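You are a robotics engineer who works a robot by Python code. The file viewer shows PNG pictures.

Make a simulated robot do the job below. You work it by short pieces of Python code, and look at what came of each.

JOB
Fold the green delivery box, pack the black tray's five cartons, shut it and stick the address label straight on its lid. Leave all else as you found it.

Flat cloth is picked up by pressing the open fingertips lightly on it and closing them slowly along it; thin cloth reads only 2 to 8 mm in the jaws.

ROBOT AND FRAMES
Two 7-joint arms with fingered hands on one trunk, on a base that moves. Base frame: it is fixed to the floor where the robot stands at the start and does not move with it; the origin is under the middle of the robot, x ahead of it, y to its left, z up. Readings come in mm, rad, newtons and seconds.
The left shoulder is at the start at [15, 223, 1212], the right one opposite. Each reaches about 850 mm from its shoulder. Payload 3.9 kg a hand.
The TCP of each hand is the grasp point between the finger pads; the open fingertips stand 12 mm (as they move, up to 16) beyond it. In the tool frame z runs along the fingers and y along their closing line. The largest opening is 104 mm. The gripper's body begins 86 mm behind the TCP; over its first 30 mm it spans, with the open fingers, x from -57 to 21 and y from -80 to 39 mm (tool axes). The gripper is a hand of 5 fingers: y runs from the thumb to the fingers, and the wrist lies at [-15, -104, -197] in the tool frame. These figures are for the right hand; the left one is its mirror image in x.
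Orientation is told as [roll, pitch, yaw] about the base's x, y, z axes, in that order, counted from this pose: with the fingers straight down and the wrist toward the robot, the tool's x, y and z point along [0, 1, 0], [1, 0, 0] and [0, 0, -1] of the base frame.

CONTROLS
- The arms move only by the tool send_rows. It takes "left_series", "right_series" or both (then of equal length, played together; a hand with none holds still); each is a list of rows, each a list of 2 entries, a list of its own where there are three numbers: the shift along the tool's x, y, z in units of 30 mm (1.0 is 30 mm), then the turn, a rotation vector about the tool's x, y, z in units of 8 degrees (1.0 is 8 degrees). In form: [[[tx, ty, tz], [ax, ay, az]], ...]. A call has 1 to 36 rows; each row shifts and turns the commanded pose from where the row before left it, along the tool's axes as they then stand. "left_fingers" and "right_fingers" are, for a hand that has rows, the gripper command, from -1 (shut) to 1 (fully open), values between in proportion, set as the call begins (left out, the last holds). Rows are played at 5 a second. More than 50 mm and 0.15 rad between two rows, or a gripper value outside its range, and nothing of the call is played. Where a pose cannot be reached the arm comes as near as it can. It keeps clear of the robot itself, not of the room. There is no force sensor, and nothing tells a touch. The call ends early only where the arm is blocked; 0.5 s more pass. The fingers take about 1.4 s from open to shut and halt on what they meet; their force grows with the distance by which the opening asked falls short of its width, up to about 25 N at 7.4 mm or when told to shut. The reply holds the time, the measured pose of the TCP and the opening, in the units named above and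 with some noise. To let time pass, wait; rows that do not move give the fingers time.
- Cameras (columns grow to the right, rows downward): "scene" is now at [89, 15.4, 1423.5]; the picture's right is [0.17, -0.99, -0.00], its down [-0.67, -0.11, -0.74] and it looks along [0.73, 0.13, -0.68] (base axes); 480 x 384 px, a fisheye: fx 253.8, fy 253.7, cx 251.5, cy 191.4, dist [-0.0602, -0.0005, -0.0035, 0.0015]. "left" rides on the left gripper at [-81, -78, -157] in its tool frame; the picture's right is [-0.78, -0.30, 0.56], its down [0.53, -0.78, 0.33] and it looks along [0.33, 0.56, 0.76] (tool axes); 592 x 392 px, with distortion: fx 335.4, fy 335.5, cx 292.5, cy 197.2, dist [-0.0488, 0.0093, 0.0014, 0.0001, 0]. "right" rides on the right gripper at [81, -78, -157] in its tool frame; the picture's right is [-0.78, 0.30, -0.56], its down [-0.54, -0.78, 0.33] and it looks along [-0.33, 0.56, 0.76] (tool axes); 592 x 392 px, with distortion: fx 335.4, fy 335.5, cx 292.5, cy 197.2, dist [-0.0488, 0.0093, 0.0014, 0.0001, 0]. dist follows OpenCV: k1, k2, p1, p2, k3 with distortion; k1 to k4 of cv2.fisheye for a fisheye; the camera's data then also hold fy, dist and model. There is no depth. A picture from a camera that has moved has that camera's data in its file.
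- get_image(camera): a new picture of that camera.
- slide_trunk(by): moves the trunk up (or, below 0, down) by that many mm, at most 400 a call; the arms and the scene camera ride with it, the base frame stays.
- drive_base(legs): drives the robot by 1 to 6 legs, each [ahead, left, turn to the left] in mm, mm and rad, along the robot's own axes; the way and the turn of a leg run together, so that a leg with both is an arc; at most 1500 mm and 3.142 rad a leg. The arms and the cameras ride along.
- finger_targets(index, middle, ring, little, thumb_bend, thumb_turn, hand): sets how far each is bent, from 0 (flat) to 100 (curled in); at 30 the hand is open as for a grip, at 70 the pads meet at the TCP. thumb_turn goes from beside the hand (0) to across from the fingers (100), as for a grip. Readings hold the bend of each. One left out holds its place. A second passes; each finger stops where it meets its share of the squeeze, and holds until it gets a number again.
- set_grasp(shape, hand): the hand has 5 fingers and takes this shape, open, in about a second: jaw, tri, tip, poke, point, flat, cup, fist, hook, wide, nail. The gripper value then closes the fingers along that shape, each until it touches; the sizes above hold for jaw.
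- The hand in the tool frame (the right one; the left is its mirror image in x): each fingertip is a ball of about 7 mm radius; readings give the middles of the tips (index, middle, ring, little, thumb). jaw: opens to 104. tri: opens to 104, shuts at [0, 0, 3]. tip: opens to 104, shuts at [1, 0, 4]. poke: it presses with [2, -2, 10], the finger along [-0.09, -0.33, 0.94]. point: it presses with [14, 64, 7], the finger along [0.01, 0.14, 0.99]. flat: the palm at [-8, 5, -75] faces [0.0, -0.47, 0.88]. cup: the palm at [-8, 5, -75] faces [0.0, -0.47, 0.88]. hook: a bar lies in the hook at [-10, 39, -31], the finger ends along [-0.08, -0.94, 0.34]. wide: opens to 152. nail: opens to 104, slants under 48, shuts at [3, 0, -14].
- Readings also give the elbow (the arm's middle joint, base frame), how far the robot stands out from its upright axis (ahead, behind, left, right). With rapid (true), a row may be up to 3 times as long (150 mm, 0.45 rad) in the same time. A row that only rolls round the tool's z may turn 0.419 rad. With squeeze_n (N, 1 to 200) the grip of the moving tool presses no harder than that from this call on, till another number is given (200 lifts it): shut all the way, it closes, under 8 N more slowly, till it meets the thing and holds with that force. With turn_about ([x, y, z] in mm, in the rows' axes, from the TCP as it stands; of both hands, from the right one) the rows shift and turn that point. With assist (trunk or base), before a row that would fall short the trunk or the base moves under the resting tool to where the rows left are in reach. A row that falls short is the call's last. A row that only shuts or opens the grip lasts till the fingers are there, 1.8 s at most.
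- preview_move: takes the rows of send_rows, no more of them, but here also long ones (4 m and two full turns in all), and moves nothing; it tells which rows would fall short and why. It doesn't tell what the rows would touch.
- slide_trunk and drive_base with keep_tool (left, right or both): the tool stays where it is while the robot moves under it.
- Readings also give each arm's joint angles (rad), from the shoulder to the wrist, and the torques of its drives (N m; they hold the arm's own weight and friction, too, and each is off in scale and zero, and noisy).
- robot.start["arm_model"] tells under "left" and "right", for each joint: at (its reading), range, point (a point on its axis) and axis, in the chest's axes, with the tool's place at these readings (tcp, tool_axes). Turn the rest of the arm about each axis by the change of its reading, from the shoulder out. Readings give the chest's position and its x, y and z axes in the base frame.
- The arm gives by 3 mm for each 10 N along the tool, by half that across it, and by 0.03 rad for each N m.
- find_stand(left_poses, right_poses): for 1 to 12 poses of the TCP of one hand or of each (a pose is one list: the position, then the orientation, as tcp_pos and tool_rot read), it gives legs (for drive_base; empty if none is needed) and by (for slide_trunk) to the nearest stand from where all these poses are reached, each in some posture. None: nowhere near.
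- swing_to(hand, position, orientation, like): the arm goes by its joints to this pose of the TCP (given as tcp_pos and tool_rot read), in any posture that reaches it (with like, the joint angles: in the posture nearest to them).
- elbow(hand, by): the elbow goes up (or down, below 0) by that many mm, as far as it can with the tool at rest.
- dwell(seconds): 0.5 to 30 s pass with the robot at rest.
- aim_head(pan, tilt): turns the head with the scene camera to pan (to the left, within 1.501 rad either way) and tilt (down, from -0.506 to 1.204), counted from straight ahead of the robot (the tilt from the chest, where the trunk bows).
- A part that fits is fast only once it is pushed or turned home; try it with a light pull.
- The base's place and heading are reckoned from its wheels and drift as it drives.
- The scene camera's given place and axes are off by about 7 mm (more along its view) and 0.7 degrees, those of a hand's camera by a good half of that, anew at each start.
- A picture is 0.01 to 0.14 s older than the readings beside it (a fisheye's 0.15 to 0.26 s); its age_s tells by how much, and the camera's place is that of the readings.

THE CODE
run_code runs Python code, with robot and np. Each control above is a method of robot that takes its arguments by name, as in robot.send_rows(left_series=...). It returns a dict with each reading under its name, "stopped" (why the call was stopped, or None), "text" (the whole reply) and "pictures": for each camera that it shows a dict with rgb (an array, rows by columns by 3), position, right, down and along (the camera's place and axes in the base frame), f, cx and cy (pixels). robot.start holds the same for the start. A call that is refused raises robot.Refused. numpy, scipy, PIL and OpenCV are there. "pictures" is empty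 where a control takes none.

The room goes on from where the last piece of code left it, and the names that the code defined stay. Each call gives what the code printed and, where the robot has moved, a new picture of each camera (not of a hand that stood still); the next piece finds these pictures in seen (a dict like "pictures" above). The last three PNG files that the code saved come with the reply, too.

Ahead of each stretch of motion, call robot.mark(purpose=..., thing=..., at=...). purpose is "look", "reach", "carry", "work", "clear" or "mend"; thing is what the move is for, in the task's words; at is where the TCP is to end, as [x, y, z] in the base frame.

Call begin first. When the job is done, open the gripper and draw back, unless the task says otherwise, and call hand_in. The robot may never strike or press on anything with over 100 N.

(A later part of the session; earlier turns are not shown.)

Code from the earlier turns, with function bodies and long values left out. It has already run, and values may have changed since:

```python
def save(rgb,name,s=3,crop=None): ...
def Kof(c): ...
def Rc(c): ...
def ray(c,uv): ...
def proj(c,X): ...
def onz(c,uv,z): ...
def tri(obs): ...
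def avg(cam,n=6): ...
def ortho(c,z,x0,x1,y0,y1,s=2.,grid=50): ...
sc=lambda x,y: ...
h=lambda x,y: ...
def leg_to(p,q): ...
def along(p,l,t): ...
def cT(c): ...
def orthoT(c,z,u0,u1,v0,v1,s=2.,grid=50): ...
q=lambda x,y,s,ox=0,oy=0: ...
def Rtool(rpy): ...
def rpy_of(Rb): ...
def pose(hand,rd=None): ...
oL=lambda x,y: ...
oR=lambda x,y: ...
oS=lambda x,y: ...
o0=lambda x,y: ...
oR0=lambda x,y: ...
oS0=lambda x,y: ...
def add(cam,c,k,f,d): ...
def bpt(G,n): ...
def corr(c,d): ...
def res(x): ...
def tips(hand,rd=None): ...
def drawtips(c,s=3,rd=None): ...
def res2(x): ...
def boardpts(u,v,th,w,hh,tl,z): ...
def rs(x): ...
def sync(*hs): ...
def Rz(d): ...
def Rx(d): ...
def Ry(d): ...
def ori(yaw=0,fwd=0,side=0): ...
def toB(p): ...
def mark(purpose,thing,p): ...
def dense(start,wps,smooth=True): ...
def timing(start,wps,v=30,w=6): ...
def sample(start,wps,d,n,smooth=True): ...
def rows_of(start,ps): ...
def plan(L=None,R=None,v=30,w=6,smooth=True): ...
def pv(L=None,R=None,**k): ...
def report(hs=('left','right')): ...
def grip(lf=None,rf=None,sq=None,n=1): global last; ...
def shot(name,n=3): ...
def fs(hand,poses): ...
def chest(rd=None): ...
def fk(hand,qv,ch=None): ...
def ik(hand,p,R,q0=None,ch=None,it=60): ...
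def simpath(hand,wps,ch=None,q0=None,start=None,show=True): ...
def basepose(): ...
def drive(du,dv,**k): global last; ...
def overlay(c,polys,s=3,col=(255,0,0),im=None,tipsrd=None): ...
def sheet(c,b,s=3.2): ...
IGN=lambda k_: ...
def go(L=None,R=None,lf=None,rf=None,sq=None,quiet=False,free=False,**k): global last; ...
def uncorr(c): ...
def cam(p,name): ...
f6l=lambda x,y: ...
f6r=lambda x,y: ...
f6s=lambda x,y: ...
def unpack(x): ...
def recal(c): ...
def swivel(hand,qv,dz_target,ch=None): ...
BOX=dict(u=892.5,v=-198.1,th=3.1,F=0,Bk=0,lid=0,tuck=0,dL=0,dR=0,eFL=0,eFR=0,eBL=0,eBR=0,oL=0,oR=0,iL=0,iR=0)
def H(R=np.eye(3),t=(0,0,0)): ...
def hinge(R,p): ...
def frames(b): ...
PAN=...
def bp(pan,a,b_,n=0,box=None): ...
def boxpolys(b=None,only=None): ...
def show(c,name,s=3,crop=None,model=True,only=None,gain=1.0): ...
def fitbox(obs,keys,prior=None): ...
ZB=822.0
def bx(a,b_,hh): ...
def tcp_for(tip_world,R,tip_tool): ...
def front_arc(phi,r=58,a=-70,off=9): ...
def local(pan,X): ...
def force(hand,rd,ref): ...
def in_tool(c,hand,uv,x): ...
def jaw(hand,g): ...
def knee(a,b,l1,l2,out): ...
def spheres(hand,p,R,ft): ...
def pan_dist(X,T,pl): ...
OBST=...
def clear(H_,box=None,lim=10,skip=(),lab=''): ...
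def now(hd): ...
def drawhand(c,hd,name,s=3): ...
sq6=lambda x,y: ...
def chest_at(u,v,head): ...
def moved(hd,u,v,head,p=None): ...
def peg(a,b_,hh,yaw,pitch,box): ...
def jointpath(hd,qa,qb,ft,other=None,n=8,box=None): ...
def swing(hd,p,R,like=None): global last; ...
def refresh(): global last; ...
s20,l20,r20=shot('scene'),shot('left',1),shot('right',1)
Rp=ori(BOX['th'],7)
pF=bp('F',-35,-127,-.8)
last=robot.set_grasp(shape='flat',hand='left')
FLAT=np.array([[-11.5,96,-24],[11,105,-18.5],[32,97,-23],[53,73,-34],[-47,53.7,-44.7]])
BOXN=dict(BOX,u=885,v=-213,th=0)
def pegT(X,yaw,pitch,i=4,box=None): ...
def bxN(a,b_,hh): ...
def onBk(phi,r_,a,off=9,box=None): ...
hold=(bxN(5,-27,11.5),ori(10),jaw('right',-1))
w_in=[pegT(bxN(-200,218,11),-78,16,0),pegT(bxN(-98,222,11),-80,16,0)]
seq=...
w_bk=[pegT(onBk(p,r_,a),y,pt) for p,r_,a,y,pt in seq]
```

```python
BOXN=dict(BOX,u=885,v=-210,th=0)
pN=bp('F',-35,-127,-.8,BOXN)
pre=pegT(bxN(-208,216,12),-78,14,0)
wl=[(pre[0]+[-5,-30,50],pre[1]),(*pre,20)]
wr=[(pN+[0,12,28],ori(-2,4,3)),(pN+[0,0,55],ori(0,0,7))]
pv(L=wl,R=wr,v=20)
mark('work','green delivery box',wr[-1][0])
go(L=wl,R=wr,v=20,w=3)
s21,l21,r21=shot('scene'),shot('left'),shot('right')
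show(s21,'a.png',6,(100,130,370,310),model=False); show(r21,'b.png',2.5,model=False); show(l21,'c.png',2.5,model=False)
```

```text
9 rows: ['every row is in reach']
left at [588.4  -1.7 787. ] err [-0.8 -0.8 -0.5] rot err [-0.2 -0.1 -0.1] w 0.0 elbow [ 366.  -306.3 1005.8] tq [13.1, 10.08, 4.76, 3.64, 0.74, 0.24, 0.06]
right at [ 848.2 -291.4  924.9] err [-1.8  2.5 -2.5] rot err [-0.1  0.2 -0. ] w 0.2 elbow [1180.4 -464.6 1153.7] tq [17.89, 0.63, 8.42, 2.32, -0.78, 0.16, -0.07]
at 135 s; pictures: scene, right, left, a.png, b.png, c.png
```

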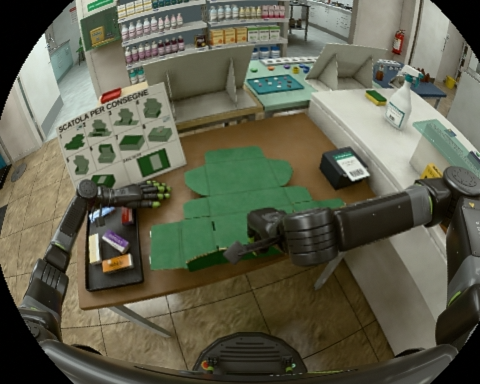

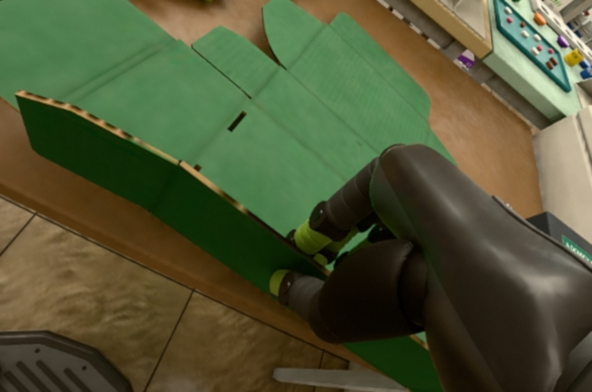

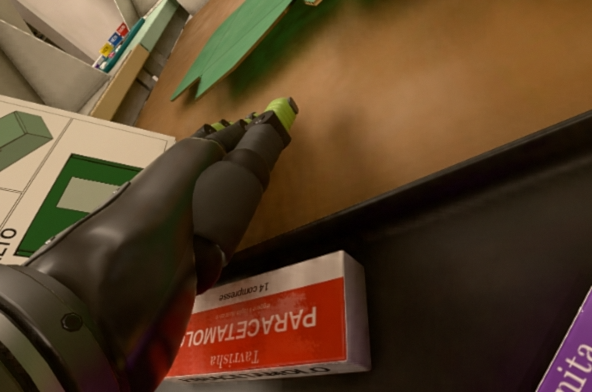

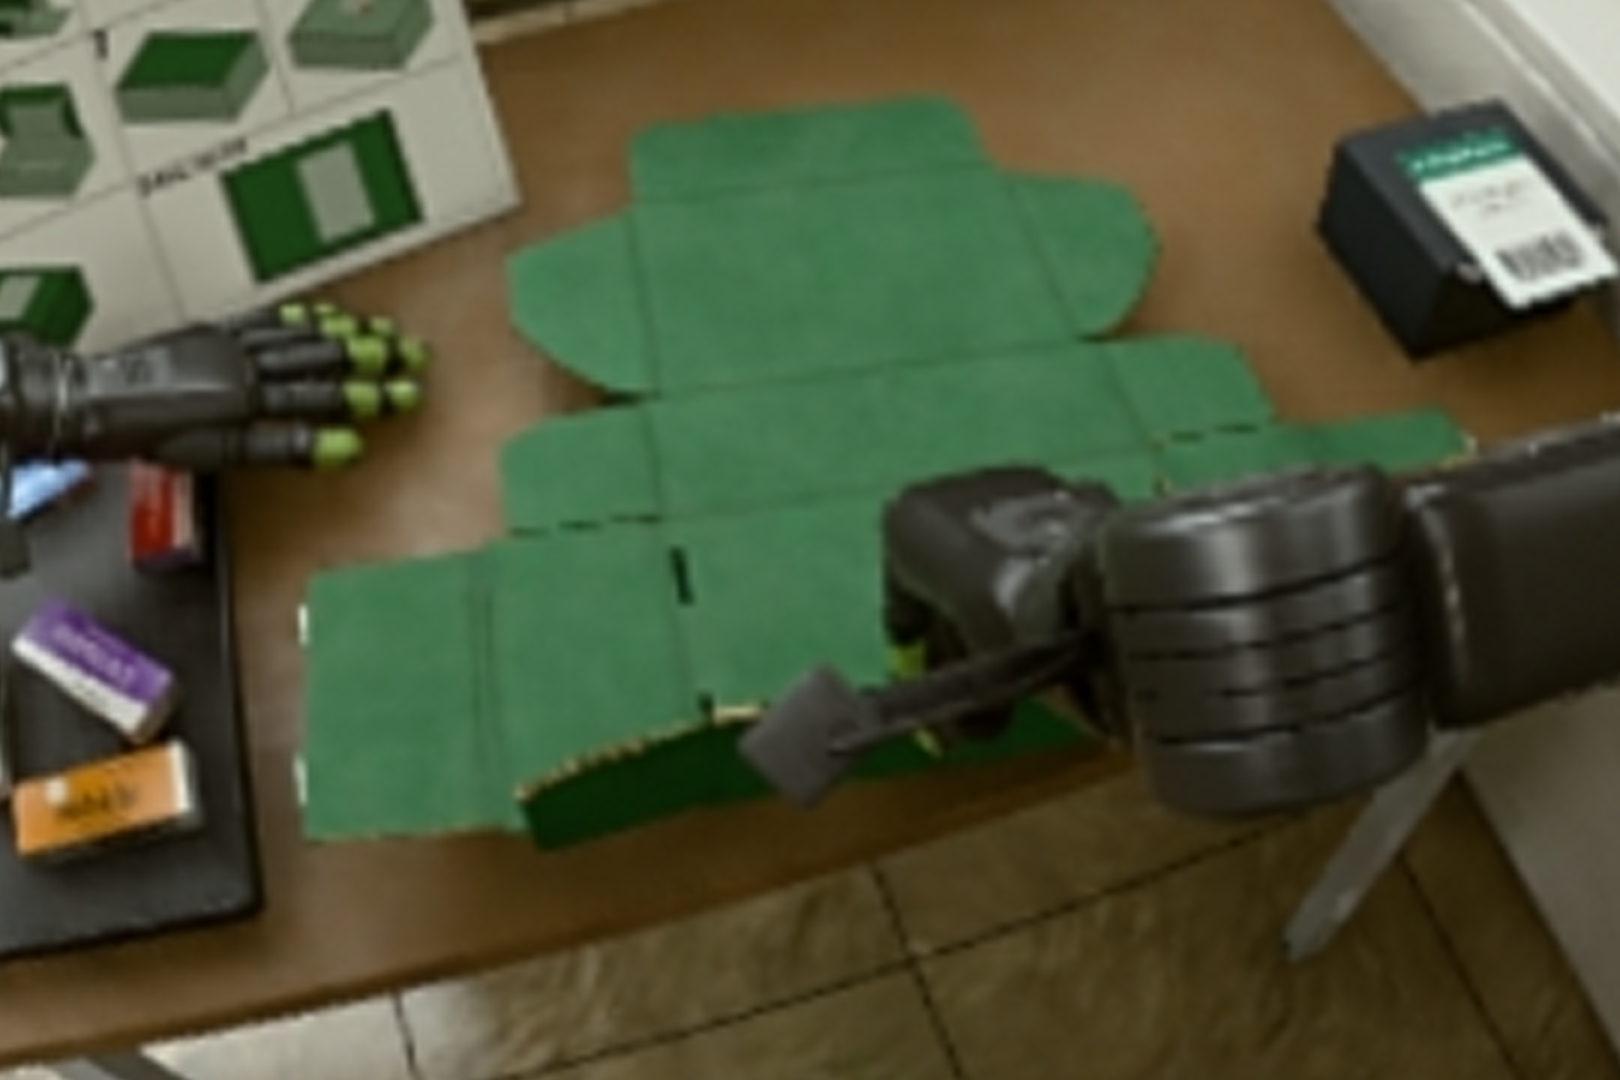

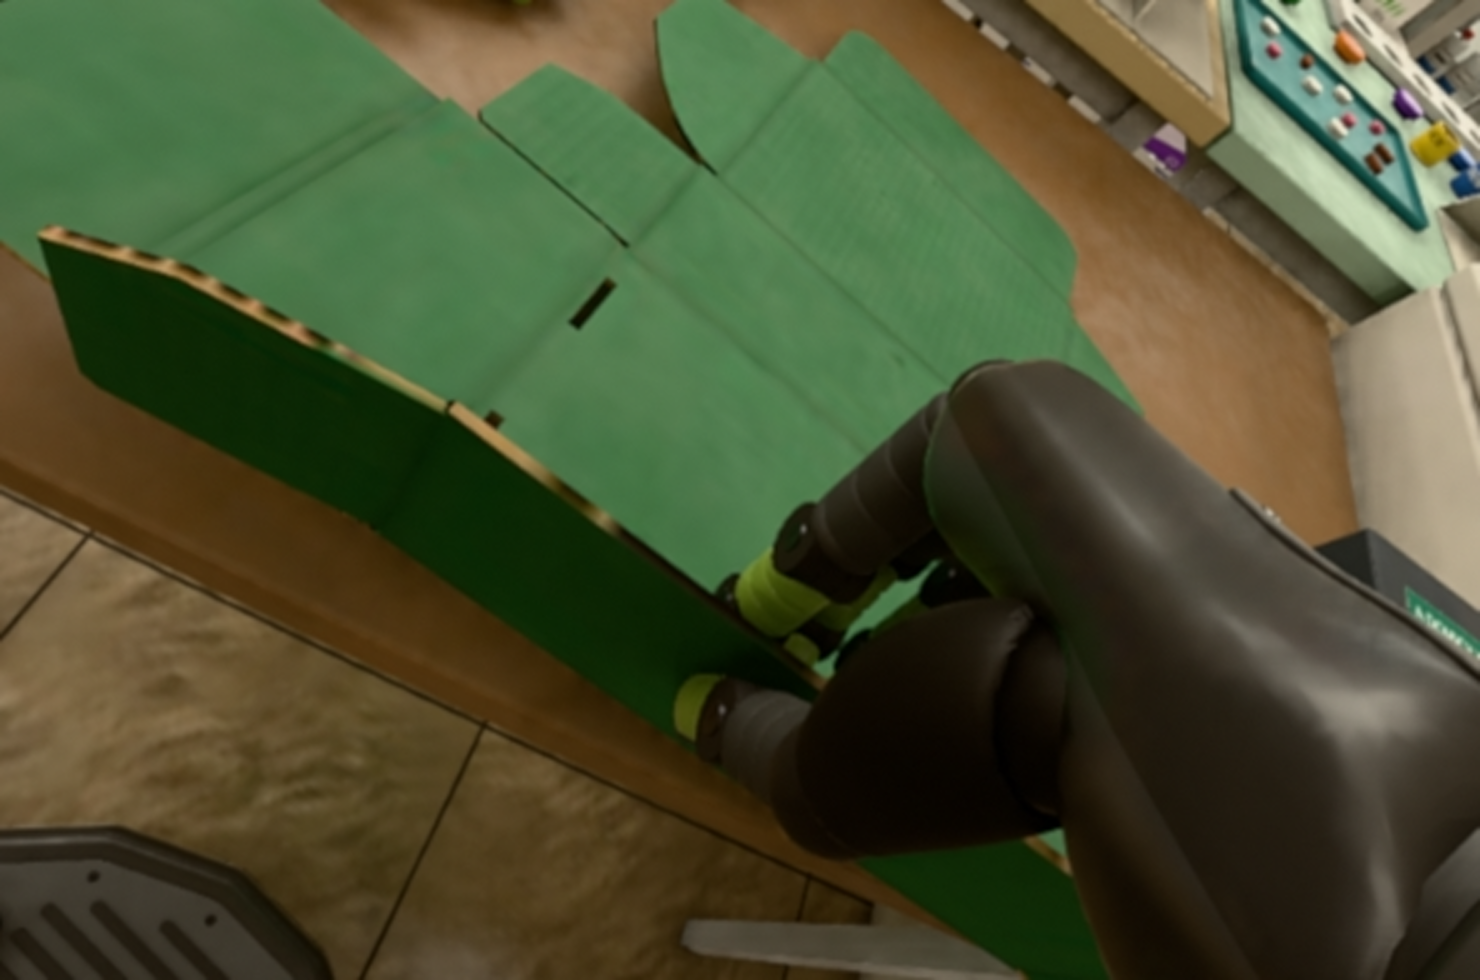

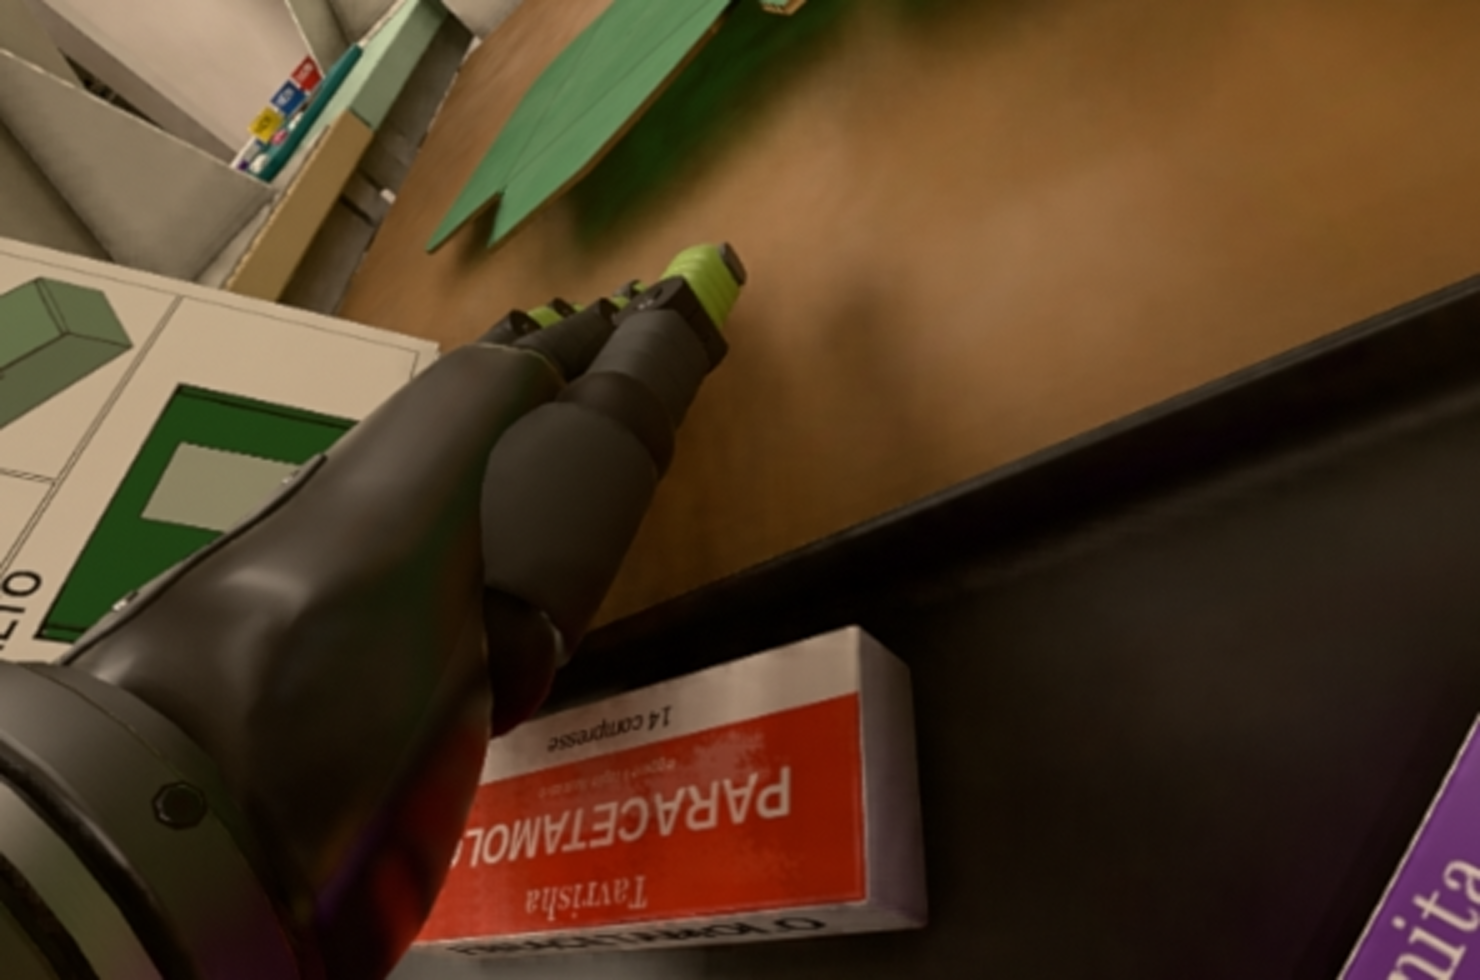

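```python
import inspect
print(BOX); print(BOXN); print(PAN); print(OBST); print(FLAT)
report()
```

```text
{'u': 889.4942673624915, 'v': -178.43364434056267, 'th': -4.96549504640676, 'F': 82, 'Bk': 0, 'lid': 0, 'tuck': 0, 'dL': 0, 'dR': 0, 'eFL': -10.142450311485229, 'eFR': -10.95514732730571, 'eBL': 0, 'eBR': 0, 'oL': 0, 'oR': 0, 'iL': 0, 'iR': 0}
{'u': 885, 'v': -210, 'th': 0, 'F': 82, 'Bk': 0, 'lid': 0, 'tuck': 0, 'dL': 0, 'dR': 0, 'eFL': -10.142450311485229, 'eFR': -10.95514732730571, 'eBL': 0, 'eBR': 0, 'oL': 0, 'oR': 0, 'iL': 0, 'iR': 0}
{'base': [(-116.5, -76), (116.5, -76), (116.5, 76), (-116.5, 76)], 'F': [(-114.5, -76), (114.5, -76), (114.5, -152), (-114.5, -152)], 'Bk': [(-114.5, 76), (114.5, 76), (114.5, 155), (-114.5, 155)], 'lid': [(-106.8, 155), (106.8, 155), (106.8, 303), (-106.8, 303)], 'tuck': [(-102, 303), (102, 303), (102, 358), (97, 369), (86, 374), (-86, 374), (-97, 369), (-102, 358)], 'eBL': [(-115.3, 78), (-184, 78), (-186.5, 81), (-186.5, 136.5), (-162, 150.5), (-115.3, 151.5)], 'eFL': [(-115.3, -78), (-184, -78), (-186.5, -81), (-186.5, -136.5), (-162, -150.5), (-115.3, -151.5)], 'dL': [(-106.8, 156), (-122, 160), (-138, 170), (-156, 190), (-174, 218.3), (-174, 270.4), (-106.8, 295)], 'oL': [(-116.5, -77.4), (-194, -77.4), (-194, 77.4), (-116.5, 77.4)], 'iL': [(-198, -73), (-278, -70.5), (-278, 70.5), (-198, 73)], 'eBR': [(115.3, 78), (184, 78), (186.5, 81), (186.5, 136.5), (162, 150.5), (115.3, 151.5)], 'eFR': [(115.3, -78), (184, -78), (186.5, -81), (186.5, -136.5), (162, -150.5), (115.3, -151.5)], 'dR': [(106.8, 156), (122, 160), (138, 170), (156, 190), (174, 218.3), (174, 270.4), (106.8, 295)], 'oR': [(116.5, -77.4), (194, -77.4), (194, 77.4), (116.5, 77.4)], 'iR': [(198, -73), (278, -70.5), (278, 70.5), (198, 73)]}
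{'dispenser': ((1168, -150, 815), (1275, -35, 922)), 'label': ((1185, -190, 905), (1275, -35, 925)), 'counter': ((1300, -2000, 0), (1800, 300, 940)), 'shelf': ((1320, -2000, 0), (1800, -200, 1125)), 'table': ((340, -291, 790), (1302, 295, 820.3)), 'tray': ((375, -252, 815), (572, 80, 846))}
[[-11.5  96.  -24. ]
 [ 11.  105.  -18.5]
 [ 32.   97.  -23. ]
 [ 53.   73.  -34. ]
 [-47.   53.7 -44.7]]
left at [588.4  -1.7 787. ] err [-0.8 -0.8 -0.5] rot err [-0.2 -0.1 -0.1] w 0.0 elbow [ 366.  -306.3 1005.8] tq [13.1, 10.08, 4.76, 3.64, 0.74, 0.24, 0.06]
right at [ 848.2 -291.4  924.9] err [-1.8  2.5 -2.5] rot err [-0.1  0.2 -0. ] w 0.2 elbow [1180.4 -464.6 1153.7] tq [17.89, 0.63, 8.42, 2.32, -0.78, 0.16, -0.07]
at 135 s; pictures: none, as the robot has not moved
```

```python
import dis, types
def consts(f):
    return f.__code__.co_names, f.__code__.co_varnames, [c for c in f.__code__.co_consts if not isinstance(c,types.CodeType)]
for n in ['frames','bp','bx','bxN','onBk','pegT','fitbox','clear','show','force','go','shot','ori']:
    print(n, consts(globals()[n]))
s22=shot('scene'); l22=shot('left'); r22=shot('right')
save(s22['rgb'],'s22.png',2.5); save(l22['rgb'],'l22.png',2); save(r22['rgb'],'r22.png',2)
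```

```text
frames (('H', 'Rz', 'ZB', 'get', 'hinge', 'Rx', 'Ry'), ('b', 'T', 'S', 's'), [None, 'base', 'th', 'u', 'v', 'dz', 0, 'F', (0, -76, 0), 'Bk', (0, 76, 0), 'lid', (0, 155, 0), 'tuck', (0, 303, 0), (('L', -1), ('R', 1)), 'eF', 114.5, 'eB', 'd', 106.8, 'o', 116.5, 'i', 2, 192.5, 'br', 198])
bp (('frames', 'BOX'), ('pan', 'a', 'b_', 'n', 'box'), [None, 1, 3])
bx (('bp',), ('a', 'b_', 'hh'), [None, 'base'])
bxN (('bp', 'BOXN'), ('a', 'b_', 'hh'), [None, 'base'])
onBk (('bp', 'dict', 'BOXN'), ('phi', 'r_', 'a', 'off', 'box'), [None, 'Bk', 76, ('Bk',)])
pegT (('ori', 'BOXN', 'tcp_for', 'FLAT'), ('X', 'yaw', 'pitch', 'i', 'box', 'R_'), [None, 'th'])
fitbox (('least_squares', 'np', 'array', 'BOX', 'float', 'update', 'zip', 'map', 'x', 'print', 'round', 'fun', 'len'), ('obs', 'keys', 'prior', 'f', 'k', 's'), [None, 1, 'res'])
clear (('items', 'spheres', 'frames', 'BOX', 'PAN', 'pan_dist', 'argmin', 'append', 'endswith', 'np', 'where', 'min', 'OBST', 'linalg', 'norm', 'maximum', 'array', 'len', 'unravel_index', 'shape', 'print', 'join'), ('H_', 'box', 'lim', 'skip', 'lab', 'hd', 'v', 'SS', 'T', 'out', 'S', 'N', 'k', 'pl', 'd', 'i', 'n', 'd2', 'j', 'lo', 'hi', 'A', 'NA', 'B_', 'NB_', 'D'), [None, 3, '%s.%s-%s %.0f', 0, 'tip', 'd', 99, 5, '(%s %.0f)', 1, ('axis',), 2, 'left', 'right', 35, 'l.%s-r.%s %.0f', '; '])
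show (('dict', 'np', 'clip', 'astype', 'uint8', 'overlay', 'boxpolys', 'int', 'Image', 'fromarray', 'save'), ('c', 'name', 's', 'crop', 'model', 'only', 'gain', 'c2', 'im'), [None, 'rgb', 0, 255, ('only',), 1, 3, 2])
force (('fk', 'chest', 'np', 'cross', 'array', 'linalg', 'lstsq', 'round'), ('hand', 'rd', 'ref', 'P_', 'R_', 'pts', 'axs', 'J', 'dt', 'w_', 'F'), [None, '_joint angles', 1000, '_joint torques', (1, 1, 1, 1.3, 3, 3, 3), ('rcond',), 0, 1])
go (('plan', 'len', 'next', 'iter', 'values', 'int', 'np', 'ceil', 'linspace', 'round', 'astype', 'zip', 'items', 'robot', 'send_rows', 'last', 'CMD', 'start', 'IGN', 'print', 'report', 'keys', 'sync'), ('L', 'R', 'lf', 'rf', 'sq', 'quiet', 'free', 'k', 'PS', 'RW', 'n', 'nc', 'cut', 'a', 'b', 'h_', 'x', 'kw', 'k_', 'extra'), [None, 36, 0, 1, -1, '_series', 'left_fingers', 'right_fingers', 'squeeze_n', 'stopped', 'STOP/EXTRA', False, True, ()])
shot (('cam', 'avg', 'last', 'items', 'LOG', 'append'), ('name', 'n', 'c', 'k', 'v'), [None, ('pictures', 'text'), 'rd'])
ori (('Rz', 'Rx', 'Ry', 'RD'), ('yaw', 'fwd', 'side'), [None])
at 135 s; pictures: s22.png, l22.png, r22.png
```

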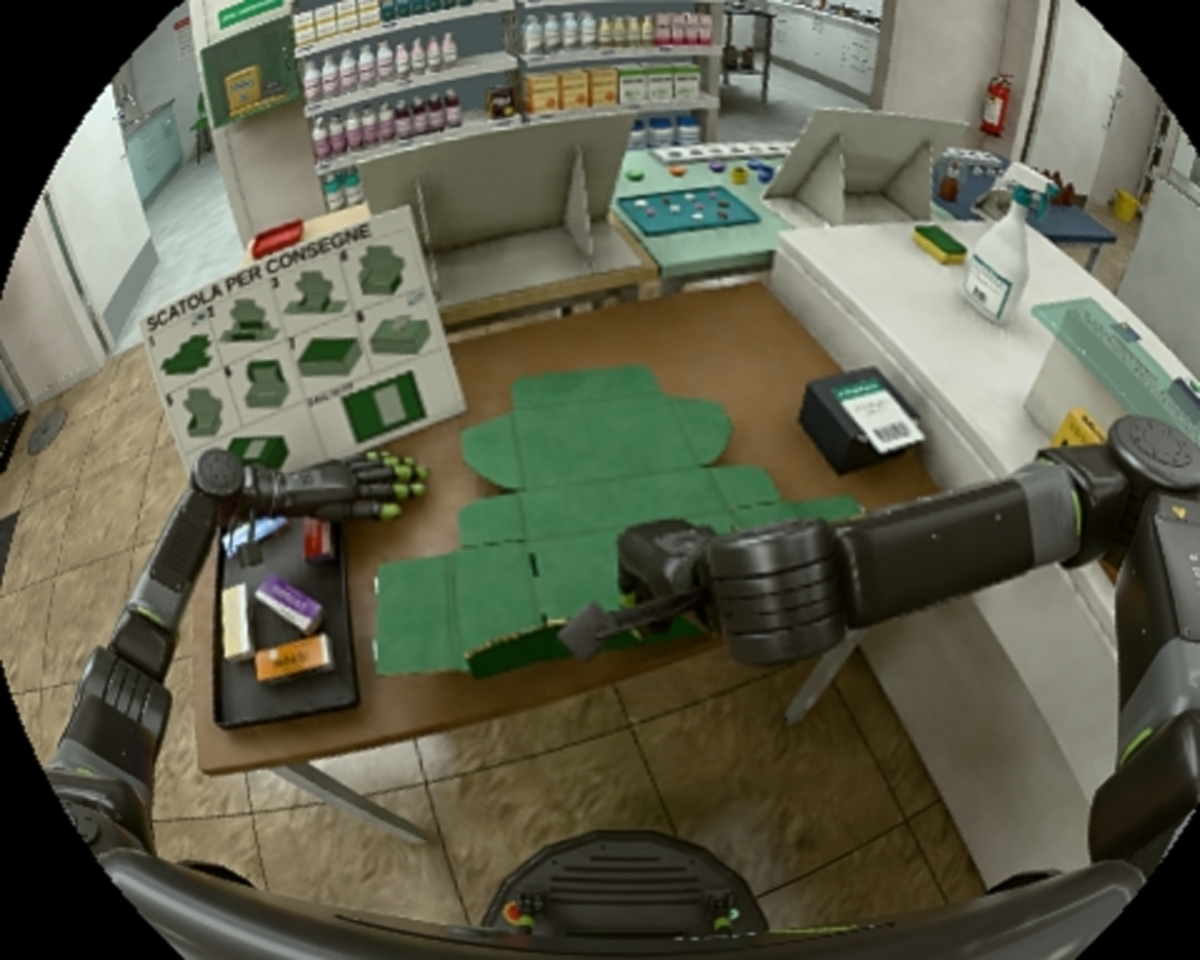

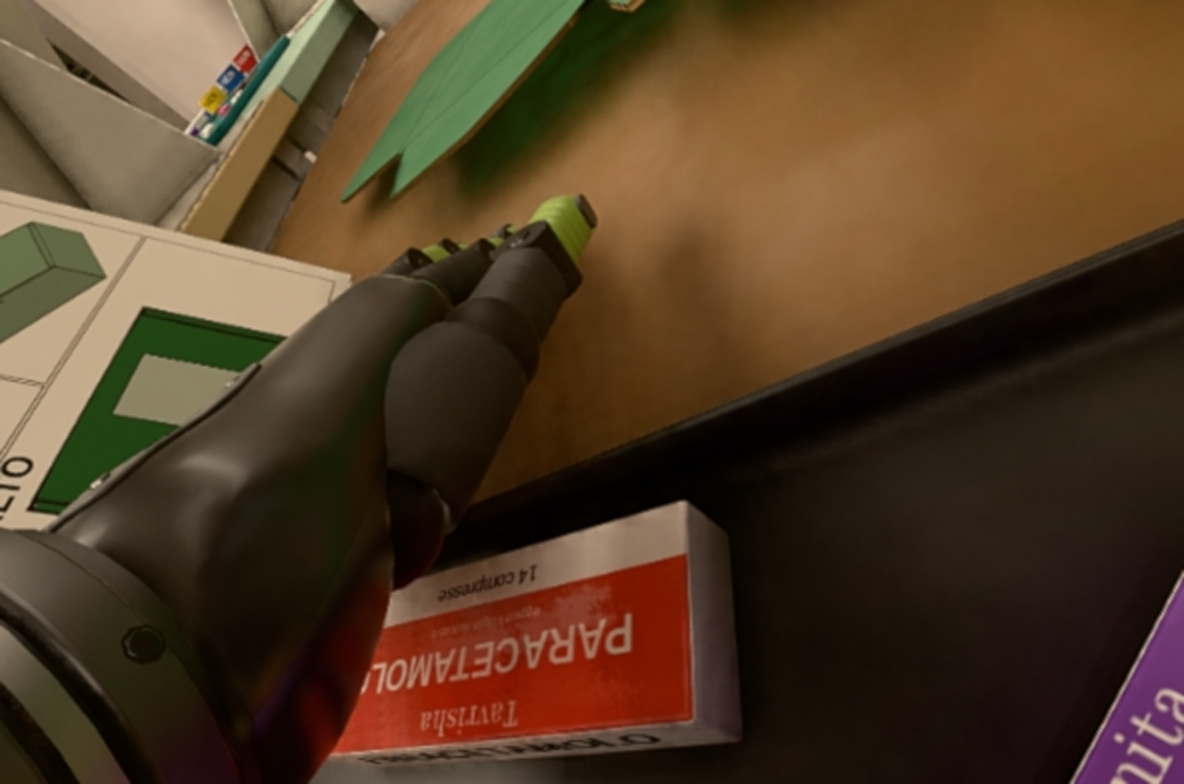

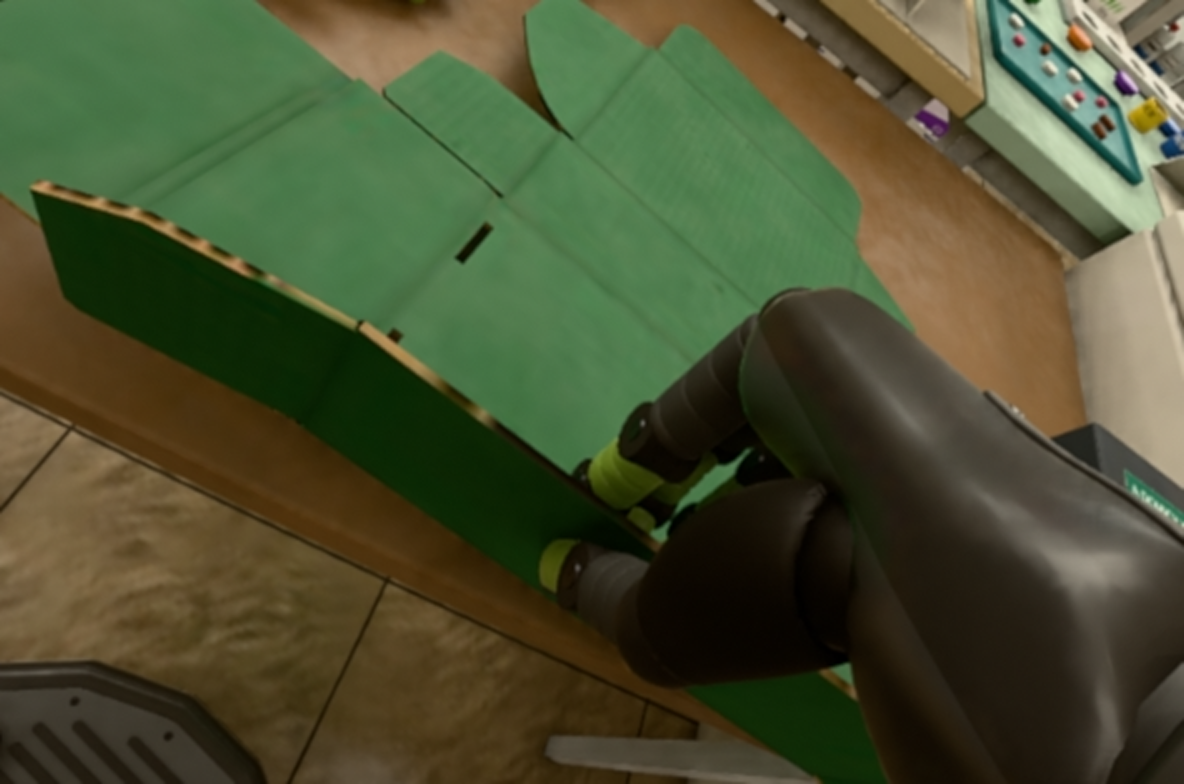

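```python
print(tri([(s22,h(462,432)),(l22,q(392,197,2))]))
print(tri([(s22,h(465,452)),(r22,q(526,16,2))]))
print(tri([(s22,h(520,488)),(r22,q(573,139,2))]))
print(tri([(s22,h(513,410)),(r22,q(658,49,2))]))
print(tri([(s22,h(518,380)),(r22,q(683,27,2)),(l22,q(343,202,2))]))
print(tri([(s22,h(464,546)),(r22,q(385,93,2))]))
print(tri([(s22,h(526,540)),(r22,q(502,196,2))]))
print('tips L',tips('left'))
```

```text
(array([744.3,  69.3, 847.9]), [array([-0.2, -0.3]), array([1.3, 0. ])])
(array([737.8,  31.4, 845.3]), [array([-1.2,  1. ]), array([3.9, 0.8])])
(array([794.2, -49.4, 848.8]), [array([-0., -0.]), array([0., 0.])])
(array([815.3,  83.5, 848. ]), [array([-0.3,  0.1]), array([0.6, 0.3])])
(array([831.7, 155.5, 835.7]), [array([-1.7,  0.4]), array([3.4, 1.9]), array([0.7, 0.1])])
(array([ 716. , -134.3,  881.1]), [array([-0.4,  0.6]), array([ 2. , -0.3])])
(array([ 779.5, -142.3,  874.2]), [array([-0.6,  0.4]), array([1.9, 0.4])])
tips L [[674.7   5.9 830.1]
 [681.2  29.4 831.1]
 [668.5  49.7 834.3]
 [641.2  65.3 840.2]
 [640.1 -32.6 847.9]]
at 135 s; pictures: none, as the robot has not moved
```

```python
from scipy.optimize import least_squares
from scipy.spatial.transform import Rotation as Rot
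def bp6(x,pan,a,b_,keys,n=0,base=None):
    b=dict(base or BOX); b.update(u=0,v=0,th=0); b.update(dict(zip(keys,x[6:])))
    P=bp(pan,a,b_,n,b)-np.array([0,0,ZB])
    return Rot.from_euler('xyz',x[3:6],degrees=True).apply(P)+x[:3]
def fit6(obs,keys,x0):
    def f(x):
        return np.concatenate([np.ravel(proj(c,bp6(x,pan,a,b_,keys)))-np.array(uv) for c,pan,a,b_,uv in obs])
    s=least_squares(f,x0); print(np.round(s.x,1)); print(np.round(s.fun,1).reshape(-1,2).tolist()); return s.x
obs=[(s22,'dL',-174,270.4,h(462,432)),(l22,'dL',-174,270.4,q(392,197,2)),(s22,'lid',-106.8,155,h(520,488)),(r22,'lid',-106.8,155,q(573,139,2)),
(s22,'lid',-106.8,299,h(513,410)),(r22,'lid',-106.8,299,q(658,49,2)),(s22,'base',-115,77,h(526,540)),(r22,'base',-115,77,q(502,196,2)),
(s22,'iL',-278,70.5,h(379,564)),(s22,'iL',-278,-70.5,h(378,673)),(s22,'iR',278,70.5,h(853,497)),(r22,'F',-114.5,-152,q(360,323,2)),(r22,'F',-114.5,-76,q(300,424,2)),(s22,'lid',106.8,155,h(711,466)),(s22,'lid',106.8,299,h(665,397)),
(r22,'base',-111,56,q(490,225,2)),(r22,'base',-111,25,q(460,261,2))]
x=fit6(obs,['F','Bk','lid'],[885,-210,870,0,7,0,82,0,0])
```

```text
[ 883.5 -219.6  860.2   -6.1    4.1   -7.3   83.5    0.2    2.4]
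[[-0.4, -0.7], [-0.4, -0.5], [0.8, 0.1], [1.7, 1.1], [-0.9, 0.2], [-1.3, 0.6], [-1.3, -0.4], [1.0, 0.9], [-1.7, -1.0], [-2.3, 0.8], [-0.8, -0.3], [-0.6, -0.6], [0.8, 0.6], [-4.6, 0.3], [1.0, -1.0], [0.5, 0.3], [-0.7, 0.7]]
at 135 s; pictures: none, as the robot has not moved
```

```python
BOXN.update(u=886,v=-214,th=-7)
print(now('left'))
pA=pegT(bxN(-98,222,11),-80,16,0)
print(pA[0]); 
for t in FLAT: print(np.round(local('base',pA[0]+pA[1]@t)),end=' ')
print()
seq=[(25,108,-125,-86,18),(42,95,-108,-94,20),(58,74,-101,-100,20),(75,66,-100,-102,20),(95,63,-100,-102,20),(115,61,-100,-100,22),(130,59,-100,-98,24),(140,58,-100,-96,25)]
W=[pA]+[pegT(onBk(p,r,a),y,pt) for p,r,a,y,pt in seq]
simpath('left',W)
for (p,r,a,y,pt),w in zip(seq,W[1:]):
    clear({'left':(w[0],w[1],FLAT),'right':(bxN(5,-35,8),ori(-7),jaw('right',-1))},dict(BOXN,Bk=p),lim=6,lab=str(p))
```

```text
(array([588.4,  -1.7, 787. ]), array([[-0.2,  0.9,  0.2],
       [ 1. ,  0.2,  0. ],
       [-0. ,  0.2, -1. ]]), [[-10.6, 93.9, -20.9], [11.1, 105.1, -19.2], [33.5, 97.9, -24.4], [54.4, 76.5, -35.9], [-41.1, 57.6, -48.2]])
[729.6  25.3 783.5]
[-90. 190.  11.] [-84. 213.   8.] [-95. 233.  10.] [-124.  250.   14.] [-131.  148.   19.] 
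left [729.6  25.3 783.5] err 0/0 worst 0 elbow [ 494. -249. 1026.] wrist [574.  32. 944.] q [0.89, 0.38, -0.58, 0.58, 1.64, -1.14, -1.53]
left [748.8  26.5 800.4] err 0/0 worst 0 elbow [ 531. -230. 1056.] wrist [589.  50. 956.] q [1.03, 0.28, -0.58, 0.32, 1.67, -1.25, -1.7]
left [771.8   3.5 818.5] err 0/0 worst 0 elbow [ 538. -230. 1057.] wrist [612.  50. 968.] q [1.04, 0.26, -0.59, 0.37, 1.68, -1.35, -1.72]
left [780.8 -24.5 819.6] err 0/0 worst 0 elbow [ 527. -239. 1041.] wrist [627.  38. 969.] q [0.97, 0.29, -0.61, 0.53, 1.67, -1.39, -1.68]
left [781.2 -44.9 823.1] err 0/0 worst 0 elbow [ 507. -249. 1024.] wrist [629.  23. 973.] q [0.9, 0.34, -0.62, 0.72, 1.67, -1.4, -1.6]
left [778.5 -67.  825.2] err 0/0 worst 0 elbow [ 483. -264. 1007.] wrist [627.   1. 975.] q [0.81, 0.39, -0.61, 0.92, 1.67, -1.37, -1.5]
left [776.  -89.3 819.5] err 0/0 worst 0 elbow [ 461. -283.  988.] wrist [617. -25. 963.] q [0.7, 0.44, -0.58, 1.07, 1.69, -1.31, -1.45]
left [ 774.6 -103.8  810.3] err 0/0 worst 0 elbow [ 448. -299.  976.] wrist [609. -44. 948.] q [0.63, 0.46, -0.56, 1.14, 1.71, -1.26, -1.44]
left [ 772.9 -112.2  803. ] err 0/0 worst 0 elbow [ 439. -311.  968.] wrist [603. -58. 938.] q [0.57, 0.47, -0.54, 1.19, 1.71, -1.21, -1.43]
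25 l.palm-dL -11; r.Itip-base -3; r.Itip-table -1
42 l.Ttip-lid -0; l.Ttip-dL -0; (palm 1); r.Itip-base -3; r.Itip-table -1
58 l.Ttip-Bk -0; l.Ttip-lid 1; l.Td-eBL 5; l.Ttip-dL 3; r.Itip-base -3; r.Itip-table -1
75 l.Ttip-Bk -0; r.Itip-base -3; r.Itip-table -1
95 l.Ttip-Bk -0; r.Itip-base -3; r.Itip-table -1
115 l.Ttip-Bk -0; r.Itip-base -3; r.Itip-table -1
130 l.Ttip-Bk -0; l.Td-eBL 6; r.Itip-base -3; r.palm-lid -8; r.wrist-tuck -22; r.Itip-table -1
140 l.Ttip-Bk -0; l.Td-eBL 5; r.Itip-base -3; r.flange-lid -34; r.wrist-tuck -38; r.Itip-table -1
at 135 s; pictures: none, as the robot has not moved
```

```python
mark('reach','back wall of the box',pA[0])
go(L=[pA],v=14)
s23=shot('scene'); l23=shot('left'); r23=shot('right')
save(s23['rgb'],'s23.png',2.5); save(l23['rgb'],'l23.png',2); save(r23['rgb'],'r23.png',2)
```

```text
left at [732.3  24.8 783.4] err [ 2.7 -0.5 -0.1] rot err [ 0.  -0.2  0.2] w 0.0 elbow [ 493.8 -249.6 1022.5] tq [17.88, 4.52, 2.98, 4.04, 1.01, -0.04, 0.09]
at 138 s; pictures: scene, left, s23.png, l23.png, r23.png
```

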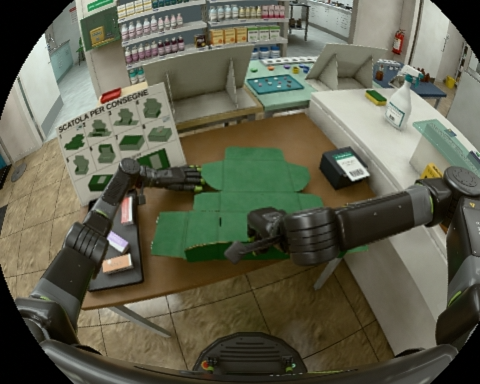

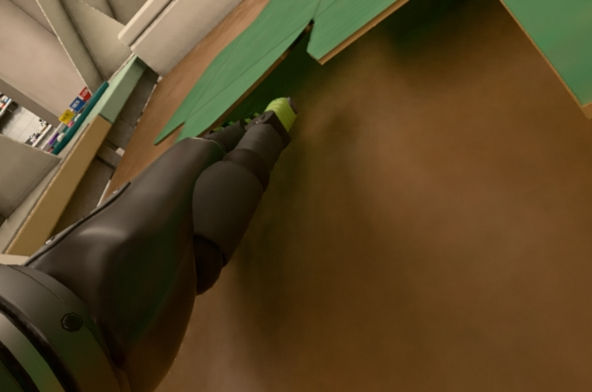

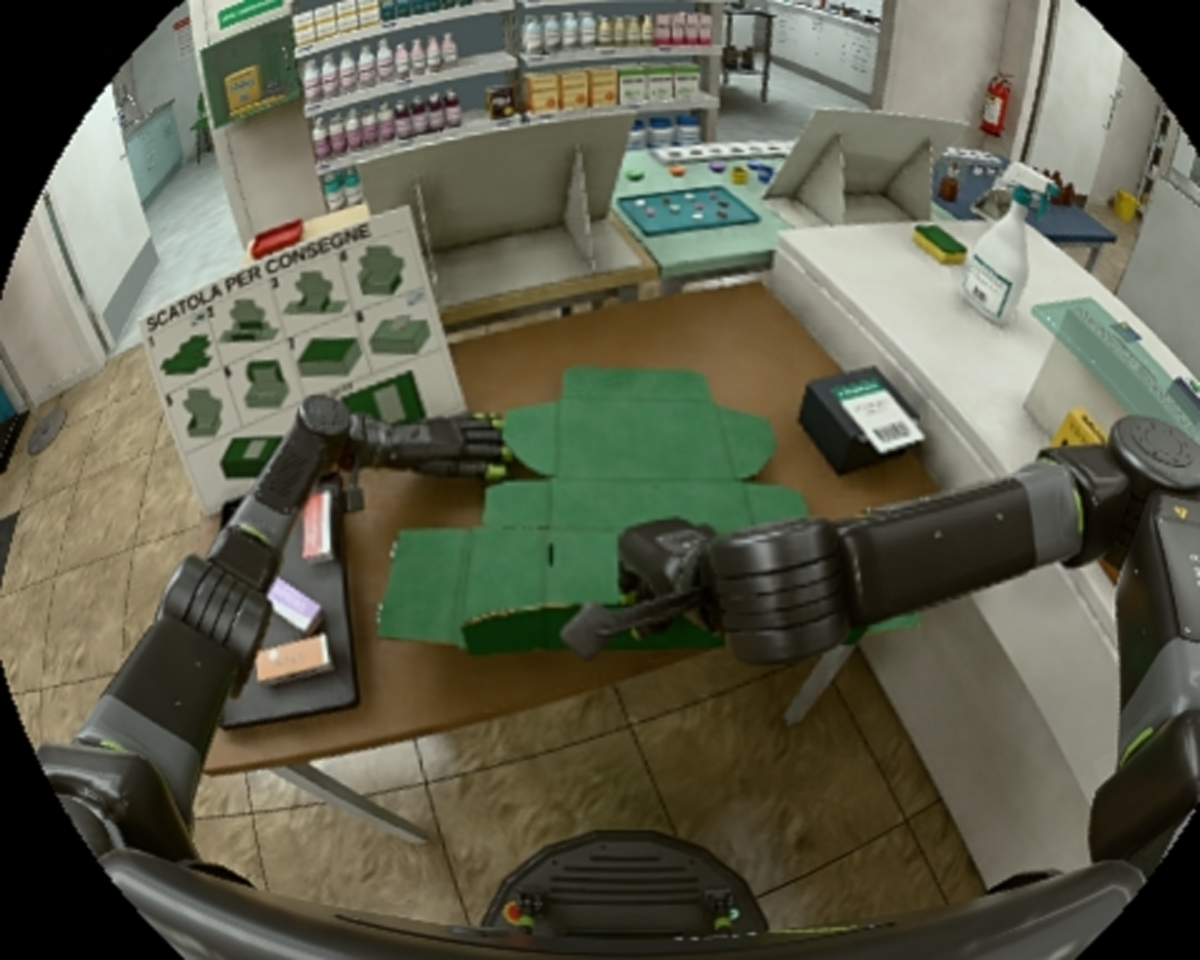

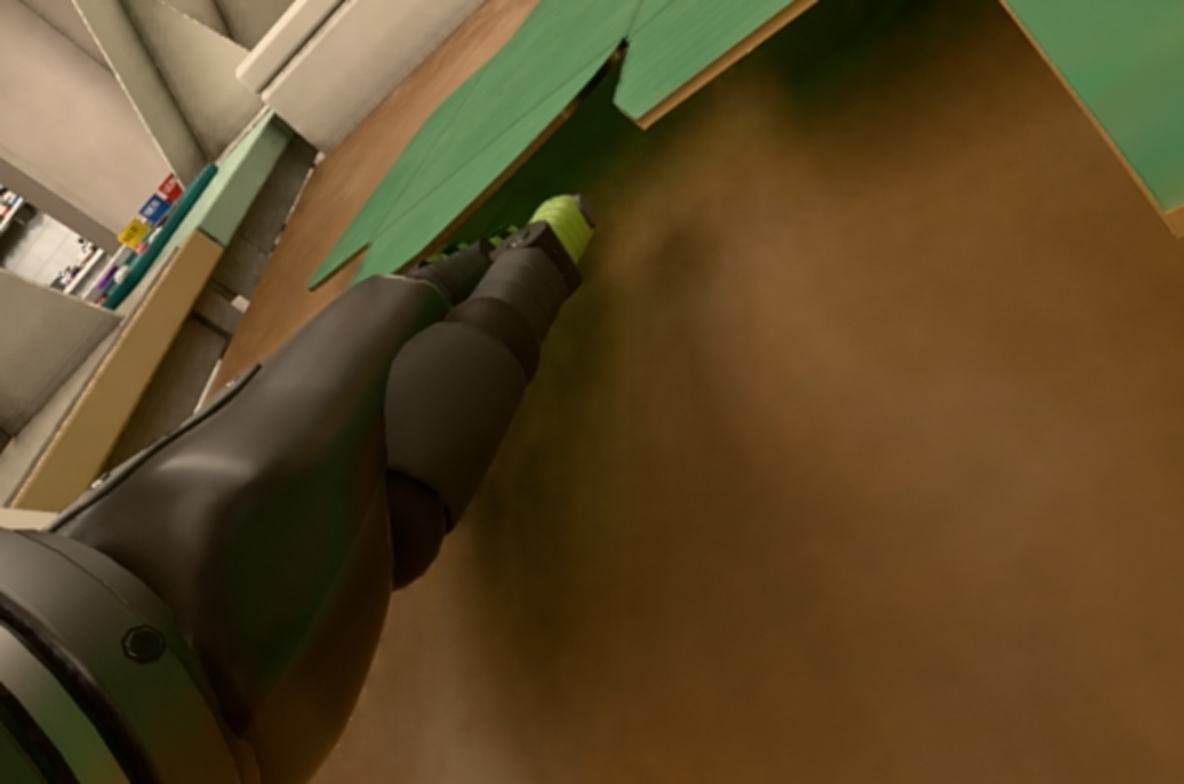

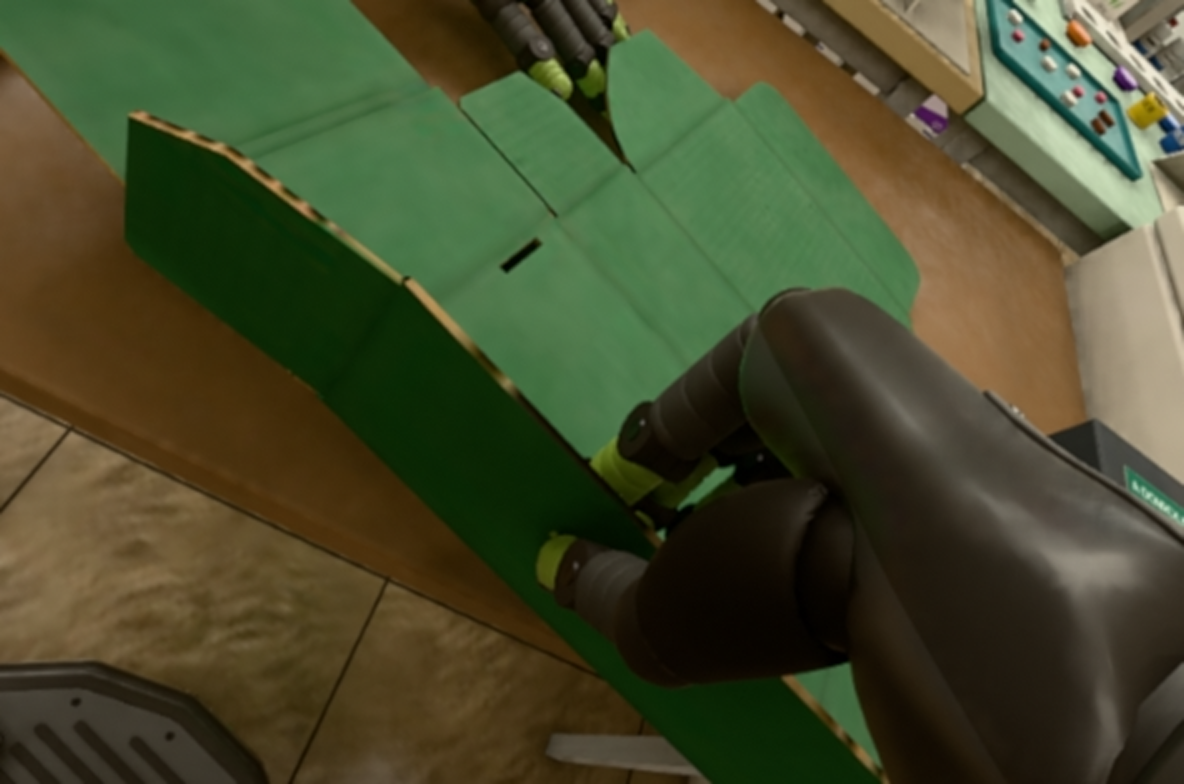

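```python
obs=[(s23,'lid',-106.8,155,h(555,478)),(r23,'lid',-106.8,155,q(632,170,2)),(l23,'lid',-106.8,155,q(624,42,2)),
(s23,'lid',-106.8,299,h(562,400)),(r23,'lid',-106.8,299,q(733,100,2)),(s23,'base',-115,77,h(550,528)),(r23,'base',-115,77,q(557,215,2)),
(s23,'iL',-278,70.5,h(399,531)),(s23,'iL',-278,-70.5,h(379,637)),(s23,'iR',278,-70.5,h(920,625)),(r23,'F',-114.5,-152,q(408,279,2)),(r23,'F',-114.5,-76,q(322,398,2)),(s23,'lid',106.8,155,h(735,481)),(s23,'lid',106.8,299,h(712,405)),
(r23,'base',-111,56,q(539,242,2)),(r23,'base',-111,25,q(504,269,2)),(l23,'iL',-278,70.5,q(1166,212,2))]
x=fit6(obs,['F','Bk','lid'],[885,-210,870,0,7,-20,82,0,0])
Rm=Rot.from_euler('xyz',x[3:6],degrees=True)
for t in tips('left'): print(np.round(Rm.inv().apply(t-x[:3])),np.round(t))
print(now('right'))
show(r23,'r23z.png',6,crop=(220,0,400,110),model=False,gain=1.4)
show(s23,'s23z.png',8,crop=(160,145,260,215),model=False,gain=1.4)
```

```text
[ 894.9 -231.1  861.2   -6.3    5.4  -16.7   87.7   -0.9    5.2]
[[-0.3, 0.2], [1.0, 2.2], [1.6, -2.0], [-2.2, -0.8], [-2.5, -1.8], [-1.8, -0.2], [-0.1, -0.2], [-0.9, -1.1], [-2.2, 0.2], [0.4, 1.1], [0.6, 0.9], [1.0, 0.2], [-0.2, 0.3], [1.4, -0.7], [0.5, -1.6], [-0.6, -0.3], [-0.2, 0.4]]
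[-143.  221.  -21.] [817.  19. 830.]
[-139.  245.  -15.] [829.  41. 833.]
[-155.  263.  -13.] [818.  63. 834.]
[-185.  274.   -9.] [793.  83. 839.]
[-174.  176.  -13.] [776. -14. 846.]
(array([ 848.6, -291.3,  924.5]), array([[-1. ,  0. , -0.1],
       [ 0. ,  1. , -0. ],
       [ 0.1, -0. , -1. ]]), [[6.3, 4.4, 5.0], [-9.6, 1.4, 2.2], [-27.6, 0.1, -0.6], [-42.3, 1.2, -12.7], [2.6, -8.5, 1.1]])
at 138 s; pictures: r23z.png, s23z.png
```

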